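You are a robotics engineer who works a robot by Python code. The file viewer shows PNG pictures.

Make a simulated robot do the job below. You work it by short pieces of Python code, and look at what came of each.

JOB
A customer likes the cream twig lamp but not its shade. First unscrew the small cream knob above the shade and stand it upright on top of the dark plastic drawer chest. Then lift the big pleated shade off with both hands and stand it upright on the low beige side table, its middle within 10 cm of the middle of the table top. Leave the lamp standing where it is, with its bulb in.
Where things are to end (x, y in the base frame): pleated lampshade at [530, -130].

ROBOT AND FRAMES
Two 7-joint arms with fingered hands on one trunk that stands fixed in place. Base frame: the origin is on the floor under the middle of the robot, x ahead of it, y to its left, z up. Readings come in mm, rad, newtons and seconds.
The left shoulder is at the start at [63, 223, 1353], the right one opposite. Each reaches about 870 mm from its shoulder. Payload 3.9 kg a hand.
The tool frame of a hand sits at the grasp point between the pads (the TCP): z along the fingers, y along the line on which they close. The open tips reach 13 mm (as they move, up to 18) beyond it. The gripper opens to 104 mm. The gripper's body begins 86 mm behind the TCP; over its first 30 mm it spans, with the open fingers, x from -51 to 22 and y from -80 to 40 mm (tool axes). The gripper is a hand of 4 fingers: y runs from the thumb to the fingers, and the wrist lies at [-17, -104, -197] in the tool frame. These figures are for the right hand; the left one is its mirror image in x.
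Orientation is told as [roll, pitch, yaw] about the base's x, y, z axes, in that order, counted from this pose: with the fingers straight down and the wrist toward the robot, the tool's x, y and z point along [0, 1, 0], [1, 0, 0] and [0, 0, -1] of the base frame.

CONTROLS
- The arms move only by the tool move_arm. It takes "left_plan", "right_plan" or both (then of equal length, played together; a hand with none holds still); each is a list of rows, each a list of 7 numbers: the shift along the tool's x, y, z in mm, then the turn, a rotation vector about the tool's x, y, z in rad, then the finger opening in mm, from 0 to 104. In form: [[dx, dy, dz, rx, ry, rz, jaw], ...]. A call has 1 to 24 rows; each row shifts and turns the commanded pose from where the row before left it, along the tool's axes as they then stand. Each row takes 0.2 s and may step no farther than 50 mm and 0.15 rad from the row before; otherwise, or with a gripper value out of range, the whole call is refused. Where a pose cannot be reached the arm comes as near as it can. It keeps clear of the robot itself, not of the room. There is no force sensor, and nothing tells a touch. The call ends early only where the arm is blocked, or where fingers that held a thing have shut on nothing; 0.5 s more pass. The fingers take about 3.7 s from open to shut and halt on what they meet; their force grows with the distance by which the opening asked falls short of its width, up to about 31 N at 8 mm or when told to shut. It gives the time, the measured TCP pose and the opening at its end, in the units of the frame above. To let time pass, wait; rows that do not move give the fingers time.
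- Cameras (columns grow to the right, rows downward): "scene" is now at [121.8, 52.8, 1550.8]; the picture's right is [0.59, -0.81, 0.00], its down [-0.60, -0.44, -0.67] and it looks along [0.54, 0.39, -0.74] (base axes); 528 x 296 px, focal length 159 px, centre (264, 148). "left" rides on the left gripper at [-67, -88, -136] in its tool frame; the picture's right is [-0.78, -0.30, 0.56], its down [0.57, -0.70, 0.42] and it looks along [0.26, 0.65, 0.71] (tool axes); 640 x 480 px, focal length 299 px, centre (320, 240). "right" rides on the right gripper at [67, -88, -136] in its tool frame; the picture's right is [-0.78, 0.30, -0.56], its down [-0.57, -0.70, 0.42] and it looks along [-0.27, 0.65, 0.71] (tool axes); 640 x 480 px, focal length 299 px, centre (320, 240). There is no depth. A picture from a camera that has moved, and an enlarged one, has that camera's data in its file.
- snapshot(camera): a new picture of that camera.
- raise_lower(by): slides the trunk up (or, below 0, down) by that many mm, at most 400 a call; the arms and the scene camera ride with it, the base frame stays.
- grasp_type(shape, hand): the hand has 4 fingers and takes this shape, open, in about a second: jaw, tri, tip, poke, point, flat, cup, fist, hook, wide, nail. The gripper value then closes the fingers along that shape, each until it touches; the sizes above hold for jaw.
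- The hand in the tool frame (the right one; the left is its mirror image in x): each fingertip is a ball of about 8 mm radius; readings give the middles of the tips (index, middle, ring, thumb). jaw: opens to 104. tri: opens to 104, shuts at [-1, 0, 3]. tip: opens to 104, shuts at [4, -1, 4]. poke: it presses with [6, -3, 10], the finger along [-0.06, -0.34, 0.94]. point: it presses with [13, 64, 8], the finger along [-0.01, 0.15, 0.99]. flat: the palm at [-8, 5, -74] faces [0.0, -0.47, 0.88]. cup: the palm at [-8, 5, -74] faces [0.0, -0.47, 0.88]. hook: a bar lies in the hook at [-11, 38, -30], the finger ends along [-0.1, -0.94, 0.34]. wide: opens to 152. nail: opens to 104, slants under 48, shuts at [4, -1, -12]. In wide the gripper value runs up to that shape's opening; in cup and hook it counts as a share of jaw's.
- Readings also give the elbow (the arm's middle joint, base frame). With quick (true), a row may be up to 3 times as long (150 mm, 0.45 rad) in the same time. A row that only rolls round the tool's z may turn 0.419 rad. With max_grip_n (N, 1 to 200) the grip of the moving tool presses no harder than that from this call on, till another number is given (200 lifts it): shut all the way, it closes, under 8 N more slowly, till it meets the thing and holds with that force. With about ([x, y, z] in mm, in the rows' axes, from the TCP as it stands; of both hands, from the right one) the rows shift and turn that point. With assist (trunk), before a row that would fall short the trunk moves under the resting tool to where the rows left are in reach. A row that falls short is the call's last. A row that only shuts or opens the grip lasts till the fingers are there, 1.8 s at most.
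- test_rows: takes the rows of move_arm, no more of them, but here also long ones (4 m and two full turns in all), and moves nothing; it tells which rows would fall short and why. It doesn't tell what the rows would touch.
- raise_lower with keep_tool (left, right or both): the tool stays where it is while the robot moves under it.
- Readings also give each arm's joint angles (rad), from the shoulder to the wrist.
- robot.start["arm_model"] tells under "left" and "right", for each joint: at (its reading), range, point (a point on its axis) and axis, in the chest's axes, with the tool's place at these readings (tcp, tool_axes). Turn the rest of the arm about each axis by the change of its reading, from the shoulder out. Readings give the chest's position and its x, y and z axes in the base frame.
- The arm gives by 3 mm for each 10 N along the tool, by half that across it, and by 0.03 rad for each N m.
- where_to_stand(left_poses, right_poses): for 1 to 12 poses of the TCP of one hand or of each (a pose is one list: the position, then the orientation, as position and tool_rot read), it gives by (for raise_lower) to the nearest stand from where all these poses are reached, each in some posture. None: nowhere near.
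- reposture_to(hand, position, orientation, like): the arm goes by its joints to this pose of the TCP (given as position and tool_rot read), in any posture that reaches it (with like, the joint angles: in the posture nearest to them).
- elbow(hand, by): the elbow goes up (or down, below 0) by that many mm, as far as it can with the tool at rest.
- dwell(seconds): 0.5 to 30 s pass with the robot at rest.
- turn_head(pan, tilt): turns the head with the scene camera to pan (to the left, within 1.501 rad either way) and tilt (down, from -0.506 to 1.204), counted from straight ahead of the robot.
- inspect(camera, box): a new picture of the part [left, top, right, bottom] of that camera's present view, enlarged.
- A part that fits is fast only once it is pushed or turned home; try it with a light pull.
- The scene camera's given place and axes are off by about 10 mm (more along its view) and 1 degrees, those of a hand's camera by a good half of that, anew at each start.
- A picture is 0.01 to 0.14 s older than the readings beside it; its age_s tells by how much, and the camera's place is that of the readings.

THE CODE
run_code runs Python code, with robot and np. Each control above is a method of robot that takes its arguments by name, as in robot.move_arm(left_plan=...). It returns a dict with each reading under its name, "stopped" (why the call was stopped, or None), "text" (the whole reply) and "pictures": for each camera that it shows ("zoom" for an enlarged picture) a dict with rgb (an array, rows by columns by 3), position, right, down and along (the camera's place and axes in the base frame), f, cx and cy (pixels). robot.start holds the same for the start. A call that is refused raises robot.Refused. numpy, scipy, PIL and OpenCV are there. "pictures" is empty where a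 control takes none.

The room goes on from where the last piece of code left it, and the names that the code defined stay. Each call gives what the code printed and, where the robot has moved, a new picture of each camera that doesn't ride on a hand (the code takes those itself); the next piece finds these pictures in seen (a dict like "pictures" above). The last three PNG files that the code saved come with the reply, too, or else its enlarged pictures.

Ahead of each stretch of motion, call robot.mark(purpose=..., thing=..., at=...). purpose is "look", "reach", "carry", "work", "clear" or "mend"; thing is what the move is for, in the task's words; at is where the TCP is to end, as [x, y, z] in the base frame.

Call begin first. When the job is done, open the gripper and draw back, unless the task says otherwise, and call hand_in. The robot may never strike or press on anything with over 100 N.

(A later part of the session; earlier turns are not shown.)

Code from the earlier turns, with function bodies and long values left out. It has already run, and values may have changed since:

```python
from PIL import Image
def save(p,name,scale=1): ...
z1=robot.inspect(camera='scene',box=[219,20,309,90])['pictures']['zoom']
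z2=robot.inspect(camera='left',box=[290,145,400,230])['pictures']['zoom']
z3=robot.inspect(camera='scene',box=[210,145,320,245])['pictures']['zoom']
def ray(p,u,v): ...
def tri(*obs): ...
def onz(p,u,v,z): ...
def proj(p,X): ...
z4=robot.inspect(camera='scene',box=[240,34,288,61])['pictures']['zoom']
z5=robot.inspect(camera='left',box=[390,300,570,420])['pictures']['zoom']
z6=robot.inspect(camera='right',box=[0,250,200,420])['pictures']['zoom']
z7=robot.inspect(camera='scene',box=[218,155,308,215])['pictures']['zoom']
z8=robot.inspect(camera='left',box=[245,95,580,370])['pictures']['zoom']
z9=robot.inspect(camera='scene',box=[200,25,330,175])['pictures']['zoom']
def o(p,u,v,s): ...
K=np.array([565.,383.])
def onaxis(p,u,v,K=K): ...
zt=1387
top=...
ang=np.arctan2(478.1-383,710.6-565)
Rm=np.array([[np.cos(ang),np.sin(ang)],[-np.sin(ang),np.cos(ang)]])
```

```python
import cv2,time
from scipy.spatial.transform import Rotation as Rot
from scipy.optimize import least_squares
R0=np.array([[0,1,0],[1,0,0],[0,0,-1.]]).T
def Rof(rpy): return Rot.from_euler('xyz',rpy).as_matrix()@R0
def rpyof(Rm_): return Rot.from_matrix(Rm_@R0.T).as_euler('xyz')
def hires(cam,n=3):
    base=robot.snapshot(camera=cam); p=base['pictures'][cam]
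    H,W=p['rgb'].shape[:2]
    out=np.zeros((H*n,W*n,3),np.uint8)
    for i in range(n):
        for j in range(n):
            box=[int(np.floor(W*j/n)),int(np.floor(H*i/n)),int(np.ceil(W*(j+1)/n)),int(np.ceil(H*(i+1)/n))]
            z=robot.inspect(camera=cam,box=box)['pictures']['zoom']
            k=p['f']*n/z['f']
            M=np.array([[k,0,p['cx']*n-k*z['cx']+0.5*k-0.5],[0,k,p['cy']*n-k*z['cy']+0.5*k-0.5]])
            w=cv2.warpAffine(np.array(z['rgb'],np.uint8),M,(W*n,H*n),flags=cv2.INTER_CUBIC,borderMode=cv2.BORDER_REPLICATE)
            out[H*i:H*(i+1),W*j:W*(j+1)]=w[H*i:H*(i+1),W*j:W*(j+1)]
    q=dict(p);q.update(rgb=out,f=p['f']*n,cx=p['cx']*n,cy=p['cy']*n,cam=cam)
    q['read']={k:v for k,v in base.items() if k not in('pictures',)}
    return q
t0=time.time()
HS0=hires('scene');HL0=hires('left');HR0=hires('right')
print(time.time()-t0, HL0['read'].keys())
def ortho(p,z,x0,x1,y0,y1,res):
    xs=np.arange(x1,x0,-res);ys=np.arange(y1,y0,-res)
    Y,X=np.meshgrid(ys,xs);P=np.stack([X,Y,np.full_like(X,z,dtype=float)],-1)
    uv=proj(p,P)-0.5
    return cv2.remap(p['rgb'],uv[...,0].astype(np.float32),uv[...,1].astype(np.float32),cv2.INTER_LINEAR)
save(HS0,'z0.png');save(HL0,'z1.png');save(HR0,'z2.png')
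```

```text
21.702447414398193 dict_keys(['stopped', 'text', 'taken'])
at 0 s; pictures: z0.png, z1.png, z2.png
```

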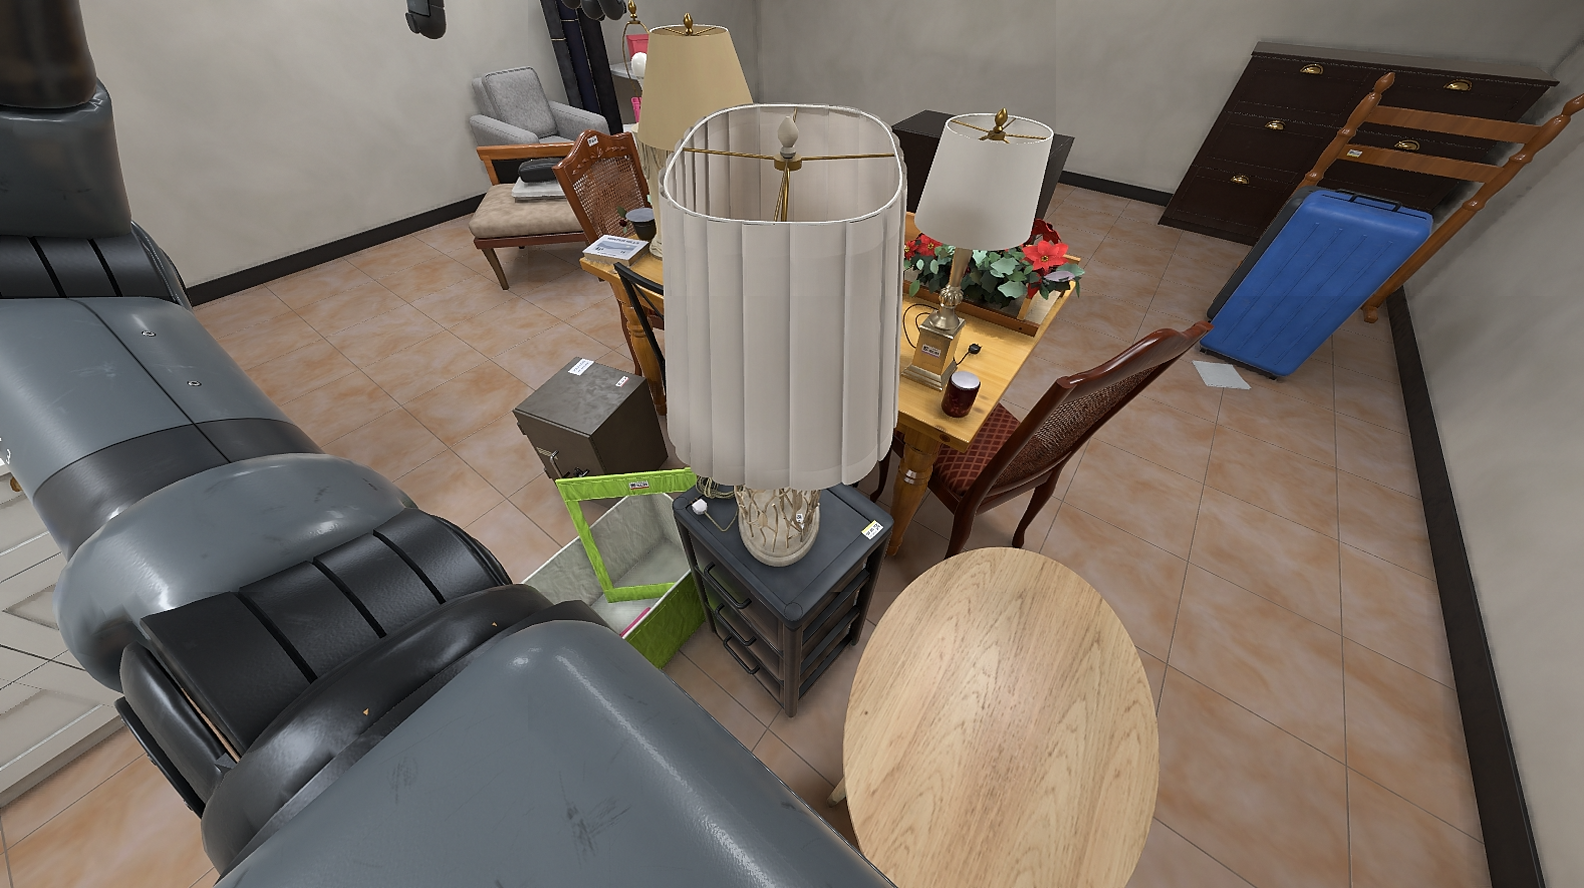

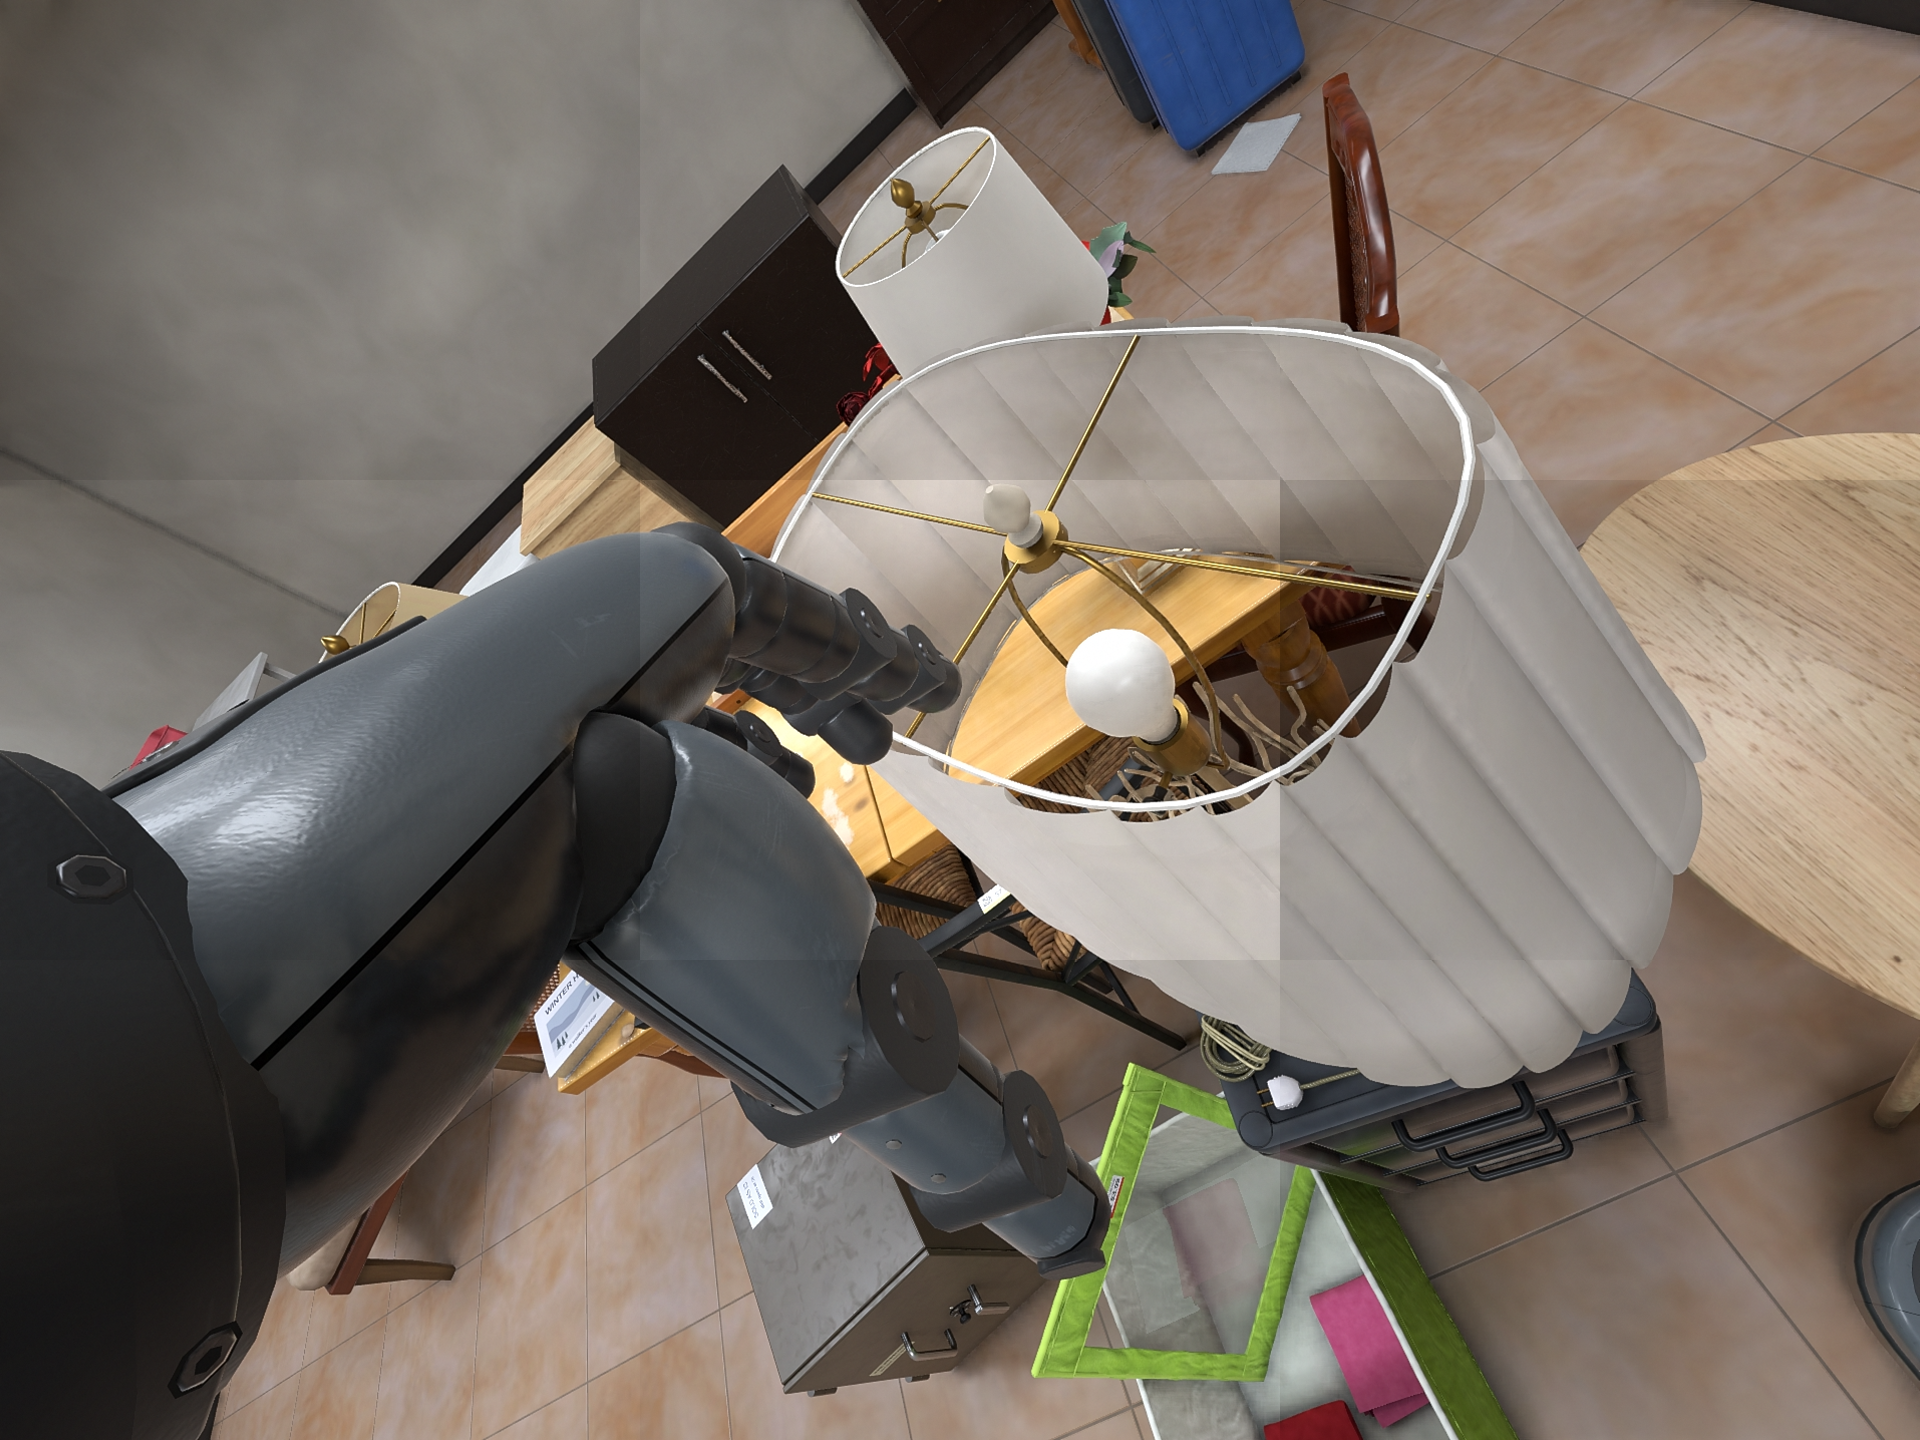

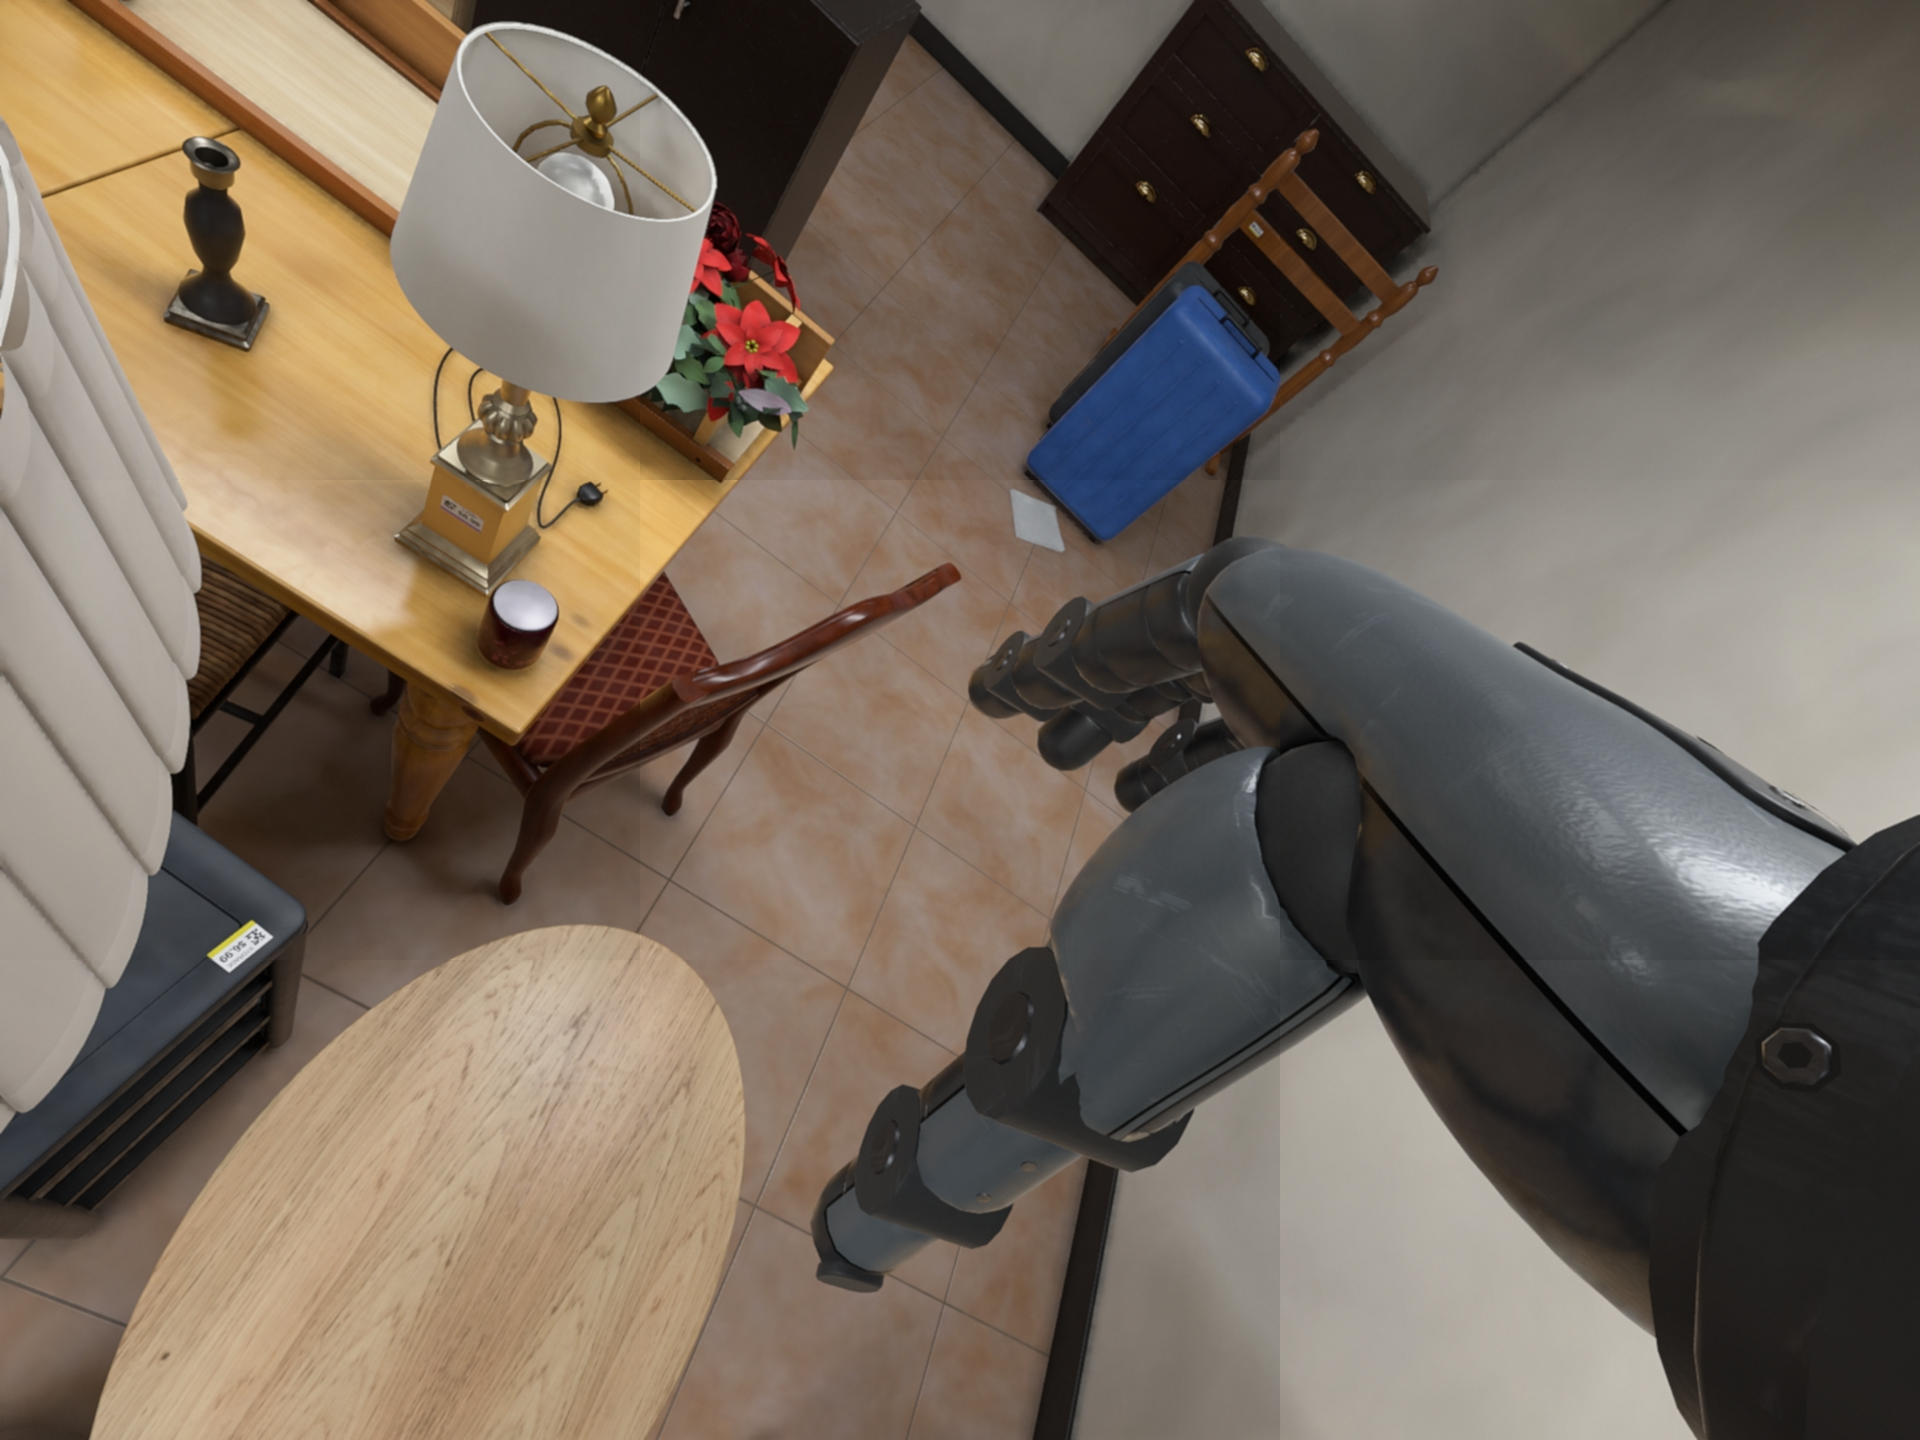

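```python
def corr(p,e):
    # e: 3 rot (rad, camera axes), 3 trans (mm, camera axes)
    C=np.array([p['right'],p['down'],p['along']]).T
    U,_,Vt=np.linalg.svd(C);C=U@Vt
    C2=C@Rot.from_rotvec(e[:3]).as_matrix()
    q=dict(p);q.update(position=np.array(p['position'])+C@e[3:6],right=C2[:,0],down=C2[:,1],along=C2[:,2]);return q
for p in (z1,z3,z4,z7,z9): p['cam']='scene'
for p in (z2,z5,z8): p['cam']='left'
z6['cam']='right'
pts={
'p1':([(HS0,1192,360),(HL0,1212,174),(HR0,1011,489)],1),
'p2':([(HS0,1232,364),(HL0,1245,122),(HR0,1053,504)],1),
'p3':([(HS0,1251,389),(HL0,1301,114),(HR0,1064,551)],1),
'p4':([(HS0,1206,386),(HL0,1268,170),(HR0,1017,537)],1),
'fin2':([(HS0,1002,108),(HL0,894,179),(HR0,604,86)],None),
'tip':([o(z4,742,164,3),(z2,234,102)],None),
'hub':([o(z4,747,609,3),(z2,314,193)],None),
'spR':([(z1,409,134),o(z8,523,58,2)],None),
'spF':([o(z4,839,48,3),o(z8,146,244,2)],None),
'c1':([o(z7,813,724,3),o(z5,1092,303,2)],None),
'c2':([o(z7,258,187,3),o(z5,203,596,2)],None),
't1':([o(z7,1149,331,3),o(z6,390,385,2)],None),
't3':([o(z7,1257,311,3),o(z6,514,352,2)],None),
'knot':([(HS0,867,712),(HL0,1897,960),(HR0,165,1356)],None),
'dress':([(HS0,1158,223),(HL0,941,127),(HR0,1038,210)],None),
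'ytab':([(HS0,969,443),(HR0,520,731)],None),
'x1':([(HL0,1675,1171),(HS0,767,729)],0),
'h1':([(HS0,1311,69),(HR0,1256,58)],None),
'h2':([(HS0,1459,86),(HR0,1366,181)],None),
'safe1':([(HS0,513,411),(HL0,783,1385)],None),
'safe2':([(HS0,589,439),(HL0,927,1250)],None),
'green':([(HS0,556,479),(HL0,1032,1375)],None),
}
cams=['scene','left','right']
def ba(pts):
    names=list(pts);X0=np.array([tri(*pts[n][0])[0] for n in names])
    def res(x):
        E=dict(zip(cams,x[:18].reshape(3,6)));X=x[18:].reshape(-1,3);r=[]
        for n,Xi in zip(names,X):
            for p,u,v in pts[n][0]:
                r+=list((proj(corr(p,E[p['cam']]),Xi)-[u,v])/1.0)
            if pts[n][1] is not None:r.append((Xi[2]-pts[n][1])/1)
        for c in cams:
            k=1 if c=='scene' else .55
            r+=list(E[c][:3]/(0.012*k))+list(E[c][3:]/(np.array([6,6,10])*k))
        return np.array(r)
    s=least_squares(res,np.r_[np.zeros(18),X0.ravel()],x_scale='jac',loss='soft_l1')
    cov=np.linalg.inv(s.jac.T@s.jac);sd=np.sqrt(np.diag(cov))
    print('cost',s.cost,np.abs(s.fun).max());print(s.x[:18].reshape(3,6))
    for n,Xi,si in zip(names,s.x[18:].reshape(-1,3),sd[18:].reshape(-1,3)):print(n,Xi.round(1),si.round(1))
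    return dict(zip(cams,s.x[:18].reshape(3,6)))
E=ba(pts)
```

```text
cost 16.728410106177996 2.242438911314397
[[ 0.003  0.004 -0.005  5.65   5.3   -5.635]
 [ 0.004 -0.005 -0.005  0.397 -1.864 -2.738]
 [-0.015 -0.     0.005 -5.192 -1.741 -1.954]]
p1 [2984.  -471.2    1. ] [35.5 18.6  1. ]
p2 [3080.5 -642.9    1. ] [37.7 19.5  1. ]
p3 [2908.2 -736.2    1. ] [34.5 19.   1. ]
p4 [2799.7 -559.     1. ] [32.4 17.9  1. ]
fin2 [1128.9  329.1 1331.6] [12.1  6.3  7. ]
tip [ 574.   382.7 1415.9] [6.  4.1 5.4]
hub [ 574.1  382.6 1379. ] [6.  4.1 5.7]
spR [ 636.9  288.4 1384. ] [6.9 4.2 5.7]
spF [ 724.4  480.6 1384.8] [7.7 5.2 5.9]
c1 [409.8 247.5 702. ] [6.9 6.4 9.8]
c2 [458.8 586.5 699.9] [ 6.9  6.9 10.7]
t1 [631.3 235.1 697.1] [ 7.8  6.8 10. ]
t3 [668.2 203.7 695.2] [ 8.1  6.9 10.1]
knot [368.5  58.2 618.6] [7.5 7.2 9.7]
dress [4820.1  -35.   -24.9] [116.3  28.4  36.5]
ytab [953.1 148.2 745.4] [10.6  7.6 11.6]
x1 [332.5 271.3   0. ] [10.2 10.   1. ]
h1 [4704.1 -334.6  977. ] [155.6  27.7  26.8]
h2 [4763.2 -982.1  966.3] [153.3  41.   25.7]
safe1 [ 509.  1498.1  413.4] [11.  22.9 22.8]
safe2 [ 581.2 1191.   408. ] [10.5 16.1 20. ]
green [369.9 982.6 571.3] [ 7.8 11.3 15.1]
at 0 s; pictures: none, as the robot has not moved
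```

```python
AM=robot.start['arm_model']
def fk(hand,q,full=False):
    m=AM[hand];Rr=np.eye(3);t=np.zeros(3);P=[];A=[]
    for i in range(7):
        a=np.array(m['axis'][i]);a=a/np.linalg.norm(a);p=np.array(m['point'][i])
        P.append(Rr@p+t);A.append(Rr@a)
        th=q[i]-m['at'][i];Kx=np.array([[0,-a[2],a[1]],[a[2],0,-a[0]],[-a[1],a[0],0]])
        Ri=np.eye(3)+np.sin(th)*Kx+(1-np.cos(th))*Kx@Kx
        t=Rr@(p-Ri@p)+t;Rr=Rr@Ri
    pos=Rr@np.array(m['tcp'])+t;Rt=Rr@np.array(m['tool_axes']).T
    return (pos,Rt,np.array(P),np.array(A)) if full else (pos,Rt)
def ik(hand,pos,Rt,q0,cz,margin=0.05,it=60,center=0.0):
    lo,hi=np.array(AM[hand]['range']).T;lo=lo+margin;hi=hi-margin
    q=np.clip(np.array(q0,float),lo,hi);tp=np.array(pos)-[0,0,cz]
    for k in range(it):
        p,Rr,P,A=fk(hand,q,True)
        e=np.r_[(tp-p)/300,Rot.from_matrix(Rt@Rr.T).as_rotvec()]
        if np.linalg.norm(e)<1e-3 and k>3:break
        J=np.vstack([np.cross(A,p-P).T/300,A.T]);w=np.ones(7)
        for _ in range(3):
            Jw=J*w;Ji=Jw.T@np.linalg.inv(Jw@Jw.T+1e-3*np.eye(6));dq=Ji@e
            if center and k<3:
                u=(2*q-lo-hi)/(hi-lo);dq+=(np.eye(7)-Ji@Jw)@(-center*u**7*w)
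            bad=((q+dq>hi)&(q>=hi-1e-6))|((q+dq<lo)&(q<=lo+1e-6))
            if not bad.any():break
            w[bad]=0
        n=np.abs(dq).max();dq=dq*min(1,0.3/max(n,1e-9));q=np.clip(q+dq,lo,hi)
    return q,np.linalg.norm(e)
st=robot.start
def pose(h,r=None):
    r=r or st;return np.array(r[h+'_position'],float),Rof(r[h+'_tool_rot'])
def rows_from(p0,Rr0,seq):
    rows=[];p,Rr=np.array(p0,float),Rr0
    for p1,R1,g in seq:
        rows.append([float(x) for x in np.r_[Rr.T@(np.array(p1)-p),Rot.from_matrix(Rr.T@R1).as_rotvec(),g]]);p,Rr=np.array(p1,float),R1
    return rows
G=np.array([574,383,1408.])
for cz in (1351,1420,1486):
  for sgn in (-1,1):
    q=np.array(st['left_joint angles']);p0=np.array(st['left_position'])
    for a in np.linspace(0,1,8): q,e=ik('left',p0+(G-p0)*a,Rof([0,0,0]),q,1351+(cz-1351)*a,center=.1)
    for y in np.arange(0,4,0.1):
        q2,e=ik('left',G,Rof([0,0,sgn*y]),q,cz,center=.1)
        if e>5e-3:break
        q=q2
        if round(y*10)%5==0:print(cz,round(sgn*y,1),q,(fk('left',q,True)[2][3]+[0,0,cz]).round())
    print('limit',sgn*y)
p0,Rr=pose('left')
for sgn in(-1,1):
    seq=[(G,Rof([0,0,0]),50)]+[(G,Rof([0,0,sgn*y]),50) for y in np.arange(0.15,3.4,0.15)]
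    print(robot.test_rows(left_plan=rows_from(p0,Rr,seq))['text'])
```

```text
1351 -0.0 [-0.637  2.167  0.993  1.657  1.866 -1.171  0.448] [ 135.  456. 1508.]
1351 -0.5 [-0.711  2.233  1.027  1.418  2.274 -1.194 -0.26 ] [ 150.  446. 1515.]
1351 -1.0 [-0.939  2.408  1.189  1.021  2.578 -1.478 -0.892] [ 198.  417. 1517.]
limit -1.3
1351 0.0 [-0.637  2.167  0.993  1.657  1.866 -1.171  0.448] [ 135.  456. 1508.]
1351 0.5 [-0.543  2.256  0.866  1.729  1.668 -1.305  1.048] [ 143.  440. 1527.]
1351 1.0 [-0.572  2.435  0.833  1.647  1.674 -1.515  1.519] [ 169.  404. 1552.]
limit 1.5
1420 -0.0 [-0.651  2.102  0.871  1.809  1.768 -1.023  0.524] [ 126.  468. 1562.]
1420 -0.5 [-0.697  2.173  0.884  1.579  2.253 -1.023 -0.26 ] [ 140.  458. 1572.]
1420 -1.0 [-0.938  2.339  1.05   1.208  2.622 -1.301 -0.946] [ 186.  432. 1576.]
limit -1.4000000000000001
1420 0.0 [-0.651  2.102  0.871  1.809  1.768 -1.023  0.524] [ 126.  468. 1562.]
1420 0.5 [-0.557  2.205  0.745  1.876  1.562 -1.178  1.162] [ 138.  451. 1583.]
1420 1.0 [-0.595  2.402  0.734  1.795  1.61  -1.393  1.644] [ 168.  414. 1612.]
1420 1.5 [-0.913  2.516  1.061  1.576  1.629 -1.751  2.029] [ 216.  395. 1594.]
limit 1.7000000000000002
1486 -0.0 [-0.675  2.084  0.734  1.906  1.66  -0.862  0.605] [ 125.  473. 1620.]
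1486 -0.5 [-0.722  2.16   0.765  1.678  2.242 -0.853 -0.279] [ 140.  462. 1631.]
1486 -1.0 [-0.989  2.32   0.967  1.311  2.658 -1.152 -1.018] [ 185.  439. 1633.]
limit -1.4000000000000001
1486 0.0 [-0.675  2.084  0.734  1.906  1.66  -0.862  0.605] [ 125.  473. 1620.]
1486 0.5 [-0.587  2.205  0.612  1.968  1.446 -1.035  1.285] [ 140.  454. 1644.]
1486 1.0 [-0.651  2.41   0.647  1.887  1.533 -1.265  1.767] [ 175.  416. 1672.]
1486 1.5 [-0.957  2.516  0.973  1.671  1.612 -1.623  2.133] [ 221.  398. 1652.]
limit 1.7000000000000002
left hand would fall short: row 11, 12, 13, 14, 15, 16, 17, 18, 19, 20, 21, 22, 23 (row 11: joint 1, 2 at its end (1 is at the shoulder); short by 3.0 mm and 0.175 rad; no clear posture reaches the last pose from here; it does with the tool turned by [-0.087, -0.524, 0.0] rad about the base axes; with assist the robot looks for a place from which the rows are in reach)
left fingertips at the last pose, as now bent (base frame): [[518.0, 404.0, 1405.0], [513.0, 382.0, 1404.0], [509.0, 358.0, 1408.0], [633.0, 374.0, 1407.0]]
left hand would fall short: row 12, 13, 14, 15, 16, 17, 18, 19, 20, 21, 22, 23 (row 12: joint 2, 6 at its end (1 is at the shoulder); short by 2.0 mm and 0.052 rad; no clear posture reaches the last pose from here; it does with the tool turned by [0.087, -0.524, 0.0] rad about the base axes; with assist the robot looks for a place from which the rows are in reach)
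left fingertips at the last pose, as now bent (base frame): [[514.0, 386.0, 1405.0], [516.0, 363.0, 1404.0], [520.0, 339.0, 1407.0], [633.0, 393.0, 1407.0]]
at 0 s; pictures: scene
```

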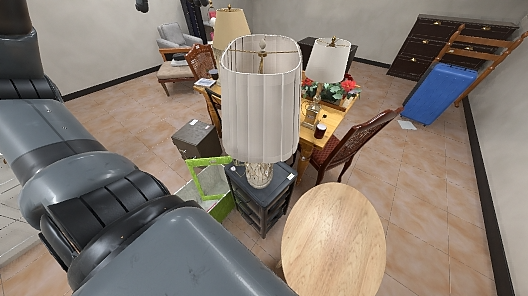

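```python
rng=np.random.default_rng(0)
def allik(h,pos,Rt,cz,n=40,margin=0.05):
    lo,hi=np.array(AM[h]['range']).T;out=[]
    for i in range(n):
        q,e=ik(h,pos,Rt,rng.uniform(lo,hi),cz,margin=margin,it=40)
        if e<3e-3: out.append(q)
    return out
for cz in (1351,1486):
  for sgn in (-1,1):
    q=np.array([2.0,0.9,-1.3,1.6,1.5,-1.2,0.5])
    for a in range(5): q,e=ik('left',G,Rof([0,0,0]),q,cz,center=.1)
    for y in np.arange(0,4,0.1):
        q2,e=ik('left',G,Rof([0,0,sgn*y]),q,cz,center=.1)
        if e>5e-3:break
        q=q2
        if round(y*10)%5==0:print(cz,round(sgn*y,1),q,(fk('left',q,True)[2][3]+[0,0,cz]).round())
    print('limit',sgn*y,q2)
```

```text
1351 -0.0 [ 1.762  1.75  -1.313  1.827  1.691 -1.293  0.51 ] [ 151.  481. 1477.]
1351 -0.5 [ 1.73   1.705 -1.268  1.627  2.024 -1.298 -0.13 ] [ 163.  478. 1477.]
1351 -1.0 [ 1.688  1.551 -1.191  1.325  2.257 -1.532 -0.698] [ 205.  463. 1475.]
1351 -1.5 [ 1.696  1.315 -1.124  0.959  2.309 -1.893 -1.169] [ 263.  427. 1475.]
limit -1.8 [ 2.106  1.132 -2.037  0.713  2.812 -1.957 -1.669]
1351 0.0 [ 1.762  1.75  -1.313  1.827  1.691 -1.293  0.51 ] [ 151.  481. 1477.]
1351 0.5 [ 1.79   1.682 -1.348  1.89   1.443 -1.507  1.083] [ 169.  474. 1481.]
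1351 1.0 [ 1.867  1.538 -1.44   1.822  1.364 -1.794  1.559] [ 205.  455. 1492.]
1351 1.5 [ 2.138  1.356 -1.806  1.641  1.532 -1.952  1.992] [ 232.  415. 1532.]
1351 2.0 [ 2.372  1.052 -2.283  1.34   1.946 -1.957  2.313] [ 256.  341. 1581.]
limit 2.3000000000000003 [ 2.394  0.868 -2.516  1.152  2.231 -1.957  2.449]
1486 -0.0 [ 1.546  1.84  -1.446  2.042  1.513 -0.964  0.634] [ 129.  491. 1593.]
1486 -0.5 [ 1.54   1.799 -1.405  1.85   1.979 -0.954 -0.153] [ 141.  489. 1593.]
1486 -1.0 [ 1.494  1.655 -1.32   1.561  2.304 -1.214 -0.815] [ 181.  481. 1586.]
1486 -1.5 [ 1.443  1.446 -1.199  1.256  2.371 -1.593 -1.282] [ 235.  460. 1570.]
1486 -2.0 [ 1.485  1.222 -1.17   0.978  2.303 -1.956 -1.705] [ 287.  423. 1562.]
limit -2.3000000000000003 [ 1.933  1.005 -2.192  0.773  2.812 -1.957 -2.26 ]
1486 0.0 [ 1.546  1.84  -1.446  2.042  1.513 -0.964  0.634] [ 129.  491. 1593.]
1486 0.5 [ 1.539  1.762 -1.437  2.096  1.245 -1.241  1.268] [ 151.  488. 1591.]
1486 1.0 [ 1.574  1.604 -1.449  2.026  1.214 -1.595  1.75 ] [ 195.  474. 1590.]
1486 1.5 [ 1.681  1.428 -1.546  1.854  1.354 -1.867  2.178] [ 240.  448. 1598.]
1486 2.0 [ 1.914  1.245 -1.848  1.6    1.678 -1.95   2.57 ] [ 273.  406. 1631.]
1486 2.5 [ 2.057  1.021 -2.163  1.274  2.097 -1.953  2.854] [ 302.  351. 1656.]
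limit 2.9000000000000004 [ 2.085  0.79  -2.516  0.947  2.547 -1.957  2.952]
at 0 s; pictures: none, as the robot has not moved
```

```python
def grid(im,x0,x1,y0,y1,res,step=50):
    im=im.copy()
    for x in np.arange(np.ceil(x0/step)*step,x1,step):
        r=int((x1-x)/res);cv2.line(im,(0,r),(im.shape[1],r),(0,255,255),1);cv2.putText(im,str(int(x)),(2,r-2),0,.45,(255,255,0),1)
    for y in np.arange(np.ceil(y0/step)*step,y1,step):
        c=int((y1-y)/res);cv2.line(im,(c,0),(c,im.shape[0]),(0,255,255),1);cv2.putText(im,str(int(y)),(c+2,12),0,.45,(255,255,0),1)
    return im
b=(350,780,160,640,0.5)
Image.fromarray(grid(ortho(corr(z7,E['scene']),700,*b),*b)).save('z0.png')
b=(100,1000,-500,200,1.0)
a1=grid(ortho(corr(HS0,E['scene']),618,*b),*b,100);a2=grid(ortho(corr(HR0,E['right']),618,*b),*b,100)
Image.fromarray(np.hstack([a1,a2])).save('z1.png')
```

```text
at 0 s; pictures: z0.png, z1.png
```

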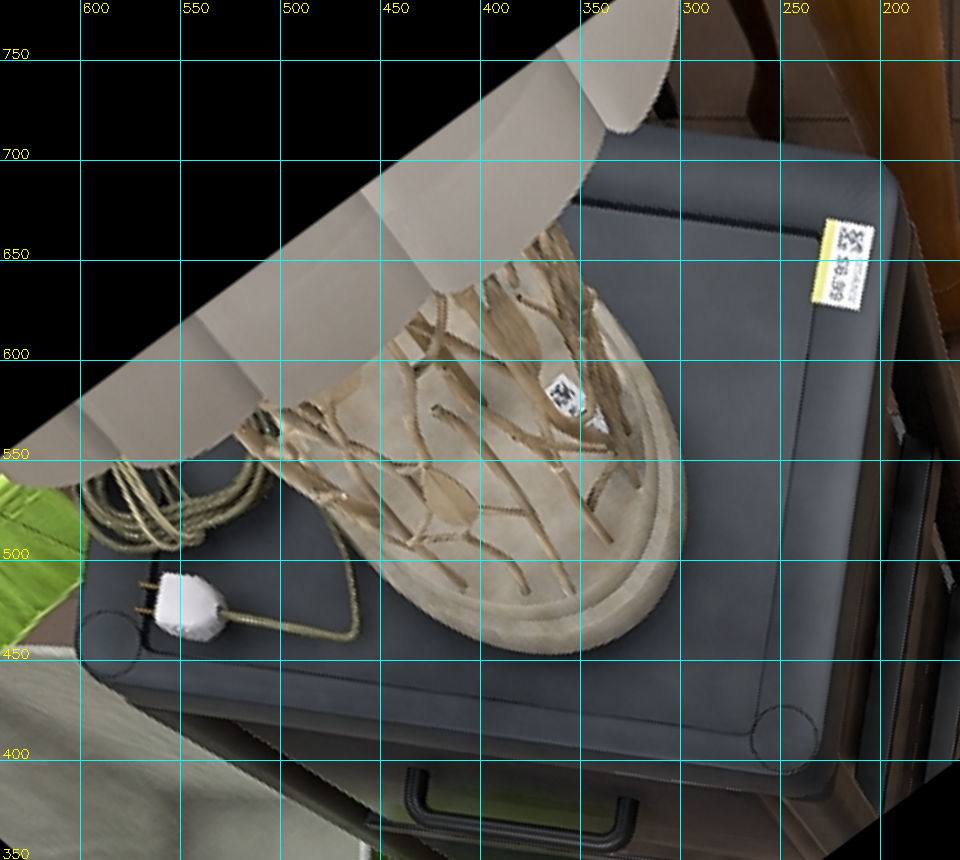

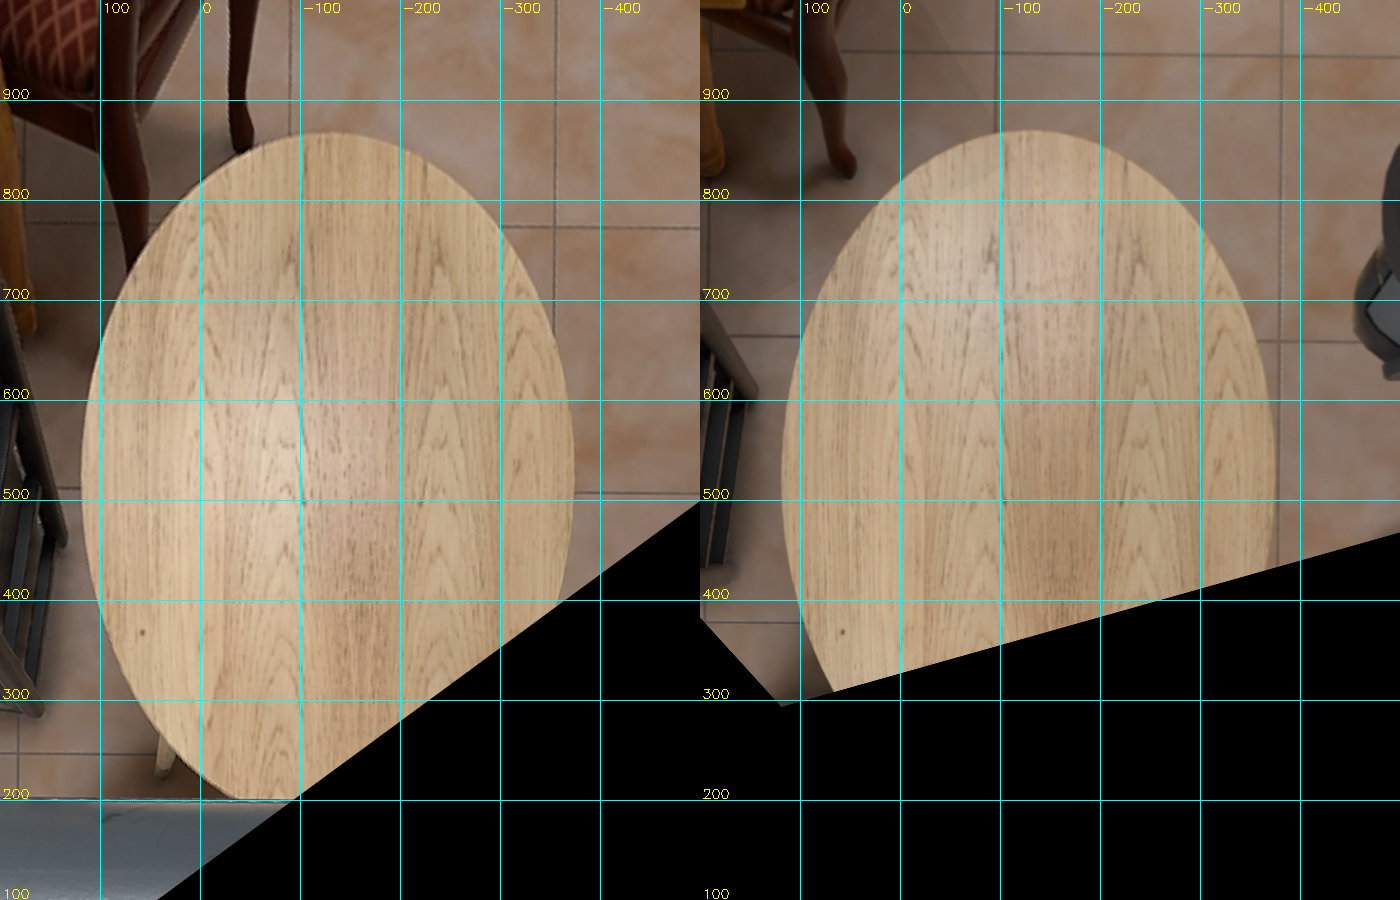

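```python
cz=1486
for yaw,zz in((-1.9,1480),(-2.0,1470),(-1.8,1480)):
    qg,e=ik('left',[574,383,zz],Rof([0,0,yaw]),[1.6,1.22,-1.4,0.98,2.4,-1.9,-1.7],cz,center=.1)
    print(qg,e)
    qs=np.array(st['left_joint angles'])
    for a in np.linspace(0,1,11):
        p,Rr,P,A=fk('left',qs+(qg-qs)*a,True);print((p+[0,0,cz]).round(),Rr[:,2].round(2),(P[3]+[0,0,cz]).round())
```

```text
[ 1.86   1.193 -1.67   0.818  2.582 -1.957 -1.703] 0.0009457101660069325
[ 337.  415. 1658.] [-0.  0. -1.] [  58.  505. 1557.]
[ 356.  440. 1622.] [-0.1  -0.06 -0.99] [  73.  509. 1538.]
[ 381.  453. 1582.] [-0.17 -0.11 -0.98] [  95.  510. 1520.]
[ 410.  452. 1543.] [-0.23 -0.15 -0.96] [ 122.  509. 1508.]
[ 442.  440. 1507.] [-0.27 -0.17 -0.95] [ 154.  503. 1502.]
[ 473.  419. 1477.] [-0.28 -0.17 -0.94] [ 187.  493. 1504.]
[ 500.  396. 1454.] [-0.28 -0.16 -0.95] [ 219.  478. 1514.]
[ 524.  376. 1440.] [-0.26 -0.14 -0.96] [ 247.  461. 1532.]
[ 544.  365. 1438.] [-0.21 -0.11 -0.97] [ 269.  440. 1558.]
[ 561.  367. 1449.] [-0.12 -0.06 -0.99] [ 282.  418. 1590.]
[ 574.  383. 1480.] [ 0.  0. -1.] [ 286.  396. 1625.]
[ 1.994  1.092 -2.072  0.745  2.812 -1.957 -1.918] 0.00736136406017455
[ 337.  415. 1658.] [-0.  0. -1.] [  58.  505. 1557.]
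[ 358.  440. 1611.] [-0.13 -0.07 -0.99] [  74.  509. 1534.]
[ 386.  448. 1561.] [-0.23 -0.14 -0.96] [  99.  511. 1514.]
[ 417.  440. 1513.] [-0.3  -0.18 -0.94] [ 131.  508. 1499.]
[ 449.  417. 1471.] [-0.35 -0.2  -0.91] [ 167.  499. 1493.]
[ 477.  387. 1436.] [-0.38 -0.21 -0.9 ] [ 205.  486. 1496.]
[ 501.  359. 1410.] [-0.39 -0.2  -0.9 ] [ 240.  467. 1509.]
[ 522.  339. 1396.] [-0.36 -0.18 -0.92] [ 269.  445. 1532.]
[ 540.  336. 1397.] [-0.29 -0.14 -0.95] [ 290.  420. 1564.]
[ 558.  351. 1419.] [-0.17 -0.08 -0.98] [ 299.  395. 1602.]
[ 573.  382. 1469.] [ 0.  0. -1.] [ 297.  370. 1644.]
[ 1.709  1.263 -1.358  0.919  2.431 -1.93  -1.528] 2.9119666446089027e-06
[ 337.  415. 1658.] [-0.  0. -1.] [  58.  505. 1557.]
[ 355.  439. 1628.] [-0.08 -0.05 -1.  ] [  72.  508. 1540.]
[ 377.  453. 1596.] [-0.14 -0.09 -0.99] [  91.  510. 1525.]
[ 405.  457. 1562.] [-0.18 -0.12 -0.98] [ 115.  509. 1514.]
[ 434.  451. 1531.] [-0.21 -0.14 -0.97] [ 142.  505. 1507.]
[ 465.  436. 1504.] [-0.22 -0.14 -0.97] [ 172.  498. 1507.]
[ 493.  417. 1482.] [-0.21 -0.13 -0.97] [ 201.  487. 1514.]
[ 519.  398. 1467.] [-0.19 -0.12 -0.97] [ 228.  472. 1528.]
[ 541.  384. 1460.] [-0.15 -0.09 -0.98] [ 251.  455. 1548.]
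[ 559.  378. 1464.] [-0.09 -0.05 -0.99] [ 267.  437. 1574.]
[ 574.  383. 1480.] [ 0.  0. -1.] [ 276.  417. 1605.]
at 0 s; pictures: none, as the robot has not moved
```

```python
LOG=[]
def do(r,show=True):
    global st
    if 'left_position' in r: st=r
    LOG.append({k:v for k,v in r.items() if k!='pictures'})
    if show: print(r['text'])
    return r
def shot(cam,n=2):
    p=hires(cam,n);p['st']={k:v for k,v in st.items() if k not in('pictures','arm_model')};return p
def zoom(cam,box):
    p=robot.inspect(camera=cam,box=[int(round(b)) for b in box])['pictures']['zoom'];p['cam']=cam
    p['st']={k:v for k,v in st.items() if k not in('pictures','arm_model')};return p
for p in (HS0,HL0,HR0,z1,z2,z3,z4,z5,z6,z7,z8,z9):p['st']={k:v for k,v in st.items() if k not in('pictures','arm_model')}
qg,e=ik('left',[574,383,1495],Rof([0,0,-1.6]),[1.6,1.3,-1.2,1.1,2.3,-1.8,-1.3],1486,center=.1);print(qg,e)
robot.mark(purpose='reach',thing='small cream knob',at=[574,383,1495])
do(robot.raise_lower(by=130))
HL1=shot('left');HS1=shot('scene',3);HR1=shot('right')
do(robot.reposture_to(hand='left',position=[574,383,1495],orientation=[0,0,-1.6],like=[float(x) for x in qg]))
HL2=shot('left');save(HL2,'z0.png')
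```

```text
[ 1.62   1.338 -1.167  1.031  2.352 -1.849 -1.293] 1.4059387521679475e-06
t: 2.1
left_position: [337.0, 414.0, 1652.2]
left_tool_rot: [0.0, 0.002, 0.0]
left_grip_width: 103.7
left_shape: jaw
left_fingertips: [[-11.4, 58.6, 2.7], [10.5, 58.8, 4.1], [35.7, 60.0, -0.4], [0.2, -60.1, 0.9]]
left_joint angles: [-0.368, 1.709, 1.48, 1.934, 1.901, -1.946, 0.504]
left_elbow: [61.1, 506.8, 1551.7]
right_position: [553.7, -25.2, 1744.8]
right_tool_rot: [-0.001, 0.0, -0.002]
right_grip_width: 103.7
right_shape: jaw
right_fingertips: [[12.1, 59.5, 3.5], [-10.0, 59.9, 4.1], [-34.4, 58.6, 0.2], [-0.3, -60.0, 0.5]]
right_joint angles: [2.374, 0.801, -1.36, 1.211, 1.766, -1.709, 0.949]
right_elbow: [265.9, -261.9, 1738.1]
trunk travel left (down, up): [-934.0, 6.0]
chest position: [0.2, 1.1, 1480.7]
chest axes: [[1.0, 0.0, -0.0001], [0.0, 1.0, -0.0001], [0.0001, 0.0001, 1.0]]
head pan, tilt: [0.634, 0.84]
t: 6.4
left_position: [574.3, 382.1, 1494.1]
left_tool_rot: [-0.003, 0.002, -1.6]
left_grip_width: 103.7
left_shape: jaw
left_fingertips: [[-11.4, 58.6, 2.7], [10.5, 58.8, 4.1], [35.7, 60.0, -0.4], [0.2, -60.1, 0.9]]
left_joint angles: [1.557, 1.321, -1.038, 1.031, 2.292, -1.883, -1.258]
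left_elbow: [264.2, 436.3, 1584.0]
right_position: [554.8, -25.3, 1745.5]
right_tool_rot: [-0.001, 0.0, 0.0]
right_grip_width: 103.7
right_shape: jaw
right_fingertips: [[12.1, 59.5, 3.5], [-10.0, 59.9, 4.1], [-34.4, 58.6, 0.2], [-0.3, -60.0, 0.5]]
right_joint angles: [2.374, 0.803, -1.36, 1.216, 1.766, -1.707, 0.951]
right_elbow: [262.9, -264.4, 1735.3]
trunk travel left (down, up): [-934.0, 6.0]
chest position: [0.6, 0.3, 1481.7]
chest axes: [[1.0, 0.0, -0.0001], [0.0, 1.0, -0.0001], [0.0001, 0.0001, 1.0]]
head pan, tilt: [0.634, 0.84]
at 6 s; pictures: scene, z0.png
```

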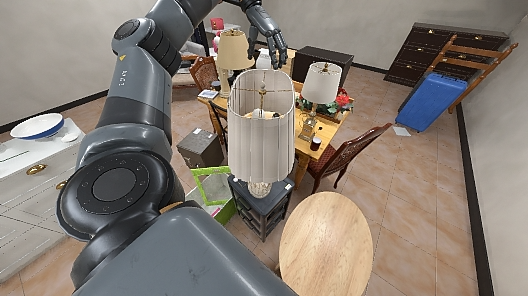

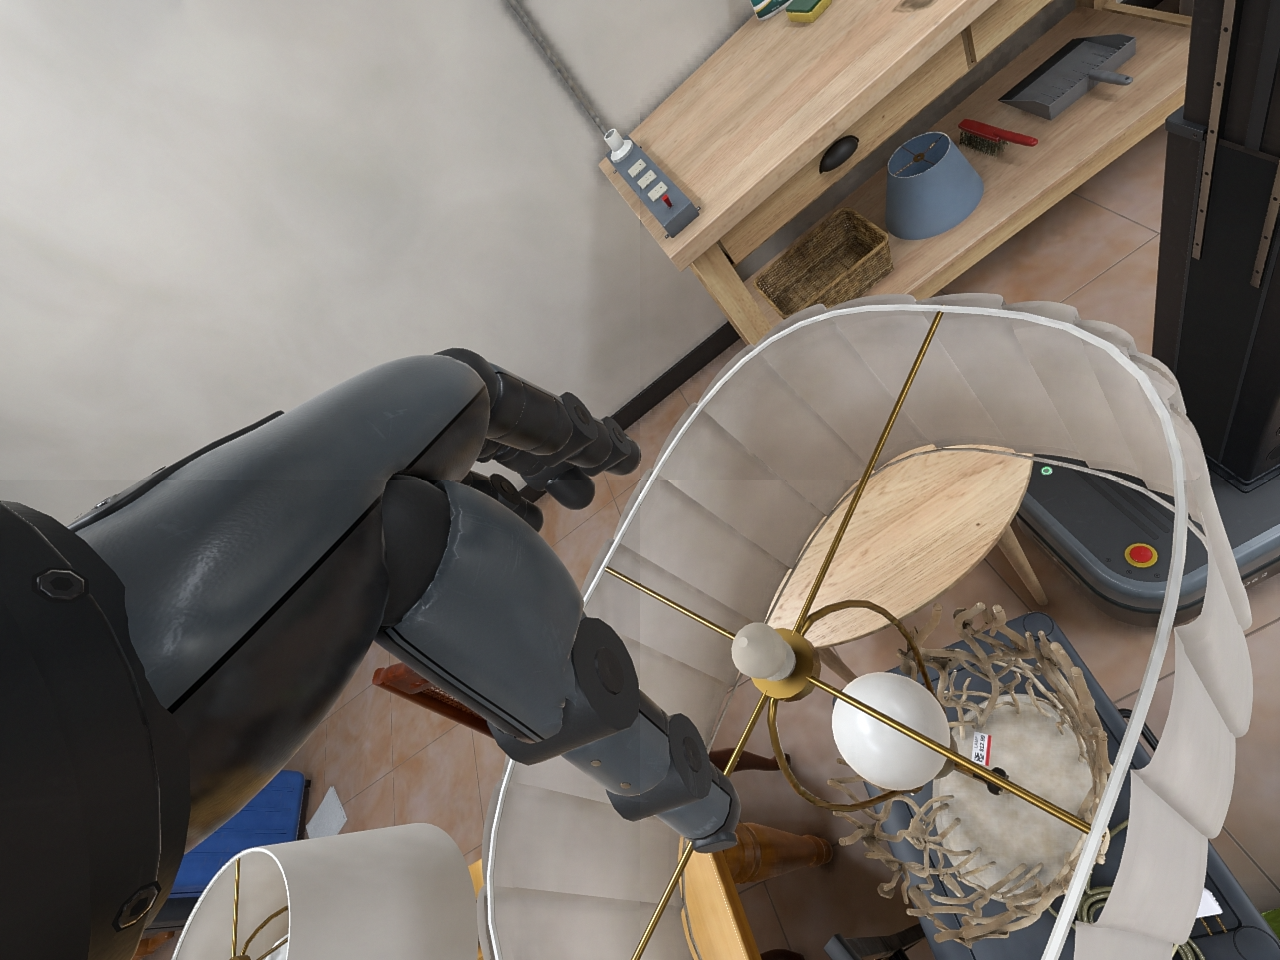

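```python
za=zoom('left',[335,290,442,370]);zb=zoom('left',[460,250,567,330]);zc=zoom('left',[100,380,207,460])
def tile(ps,name,cols=2):
    ims=[np.array(p['rgb'] if isinstance(p,dict) else p,np.uint8) for p in ps]
    H=max(i.shape[0] for i in ims);W=max(i.shape[1] for i in ims);rows=(len(ims)+cols-1)//cols
    out=np.zeros((H*rows,W*cols,3),np.uint8)
    for k,i in enumerate(ims):out[k//cols*H:k//cols*H+i.shape[0],k%cols*W:k%cols*W+i.shape[1]]=i
    Image.fromarray(out).save(name)
zd=zoom('scene',[219,52,307,102])
tile([za,zb,zc,zd],'z0.png');save(HL1,'z1.png');save(zd,'z2.png',3)
```

```text
at 6 s; pictures: z0.png, z1.png, z2.png
```

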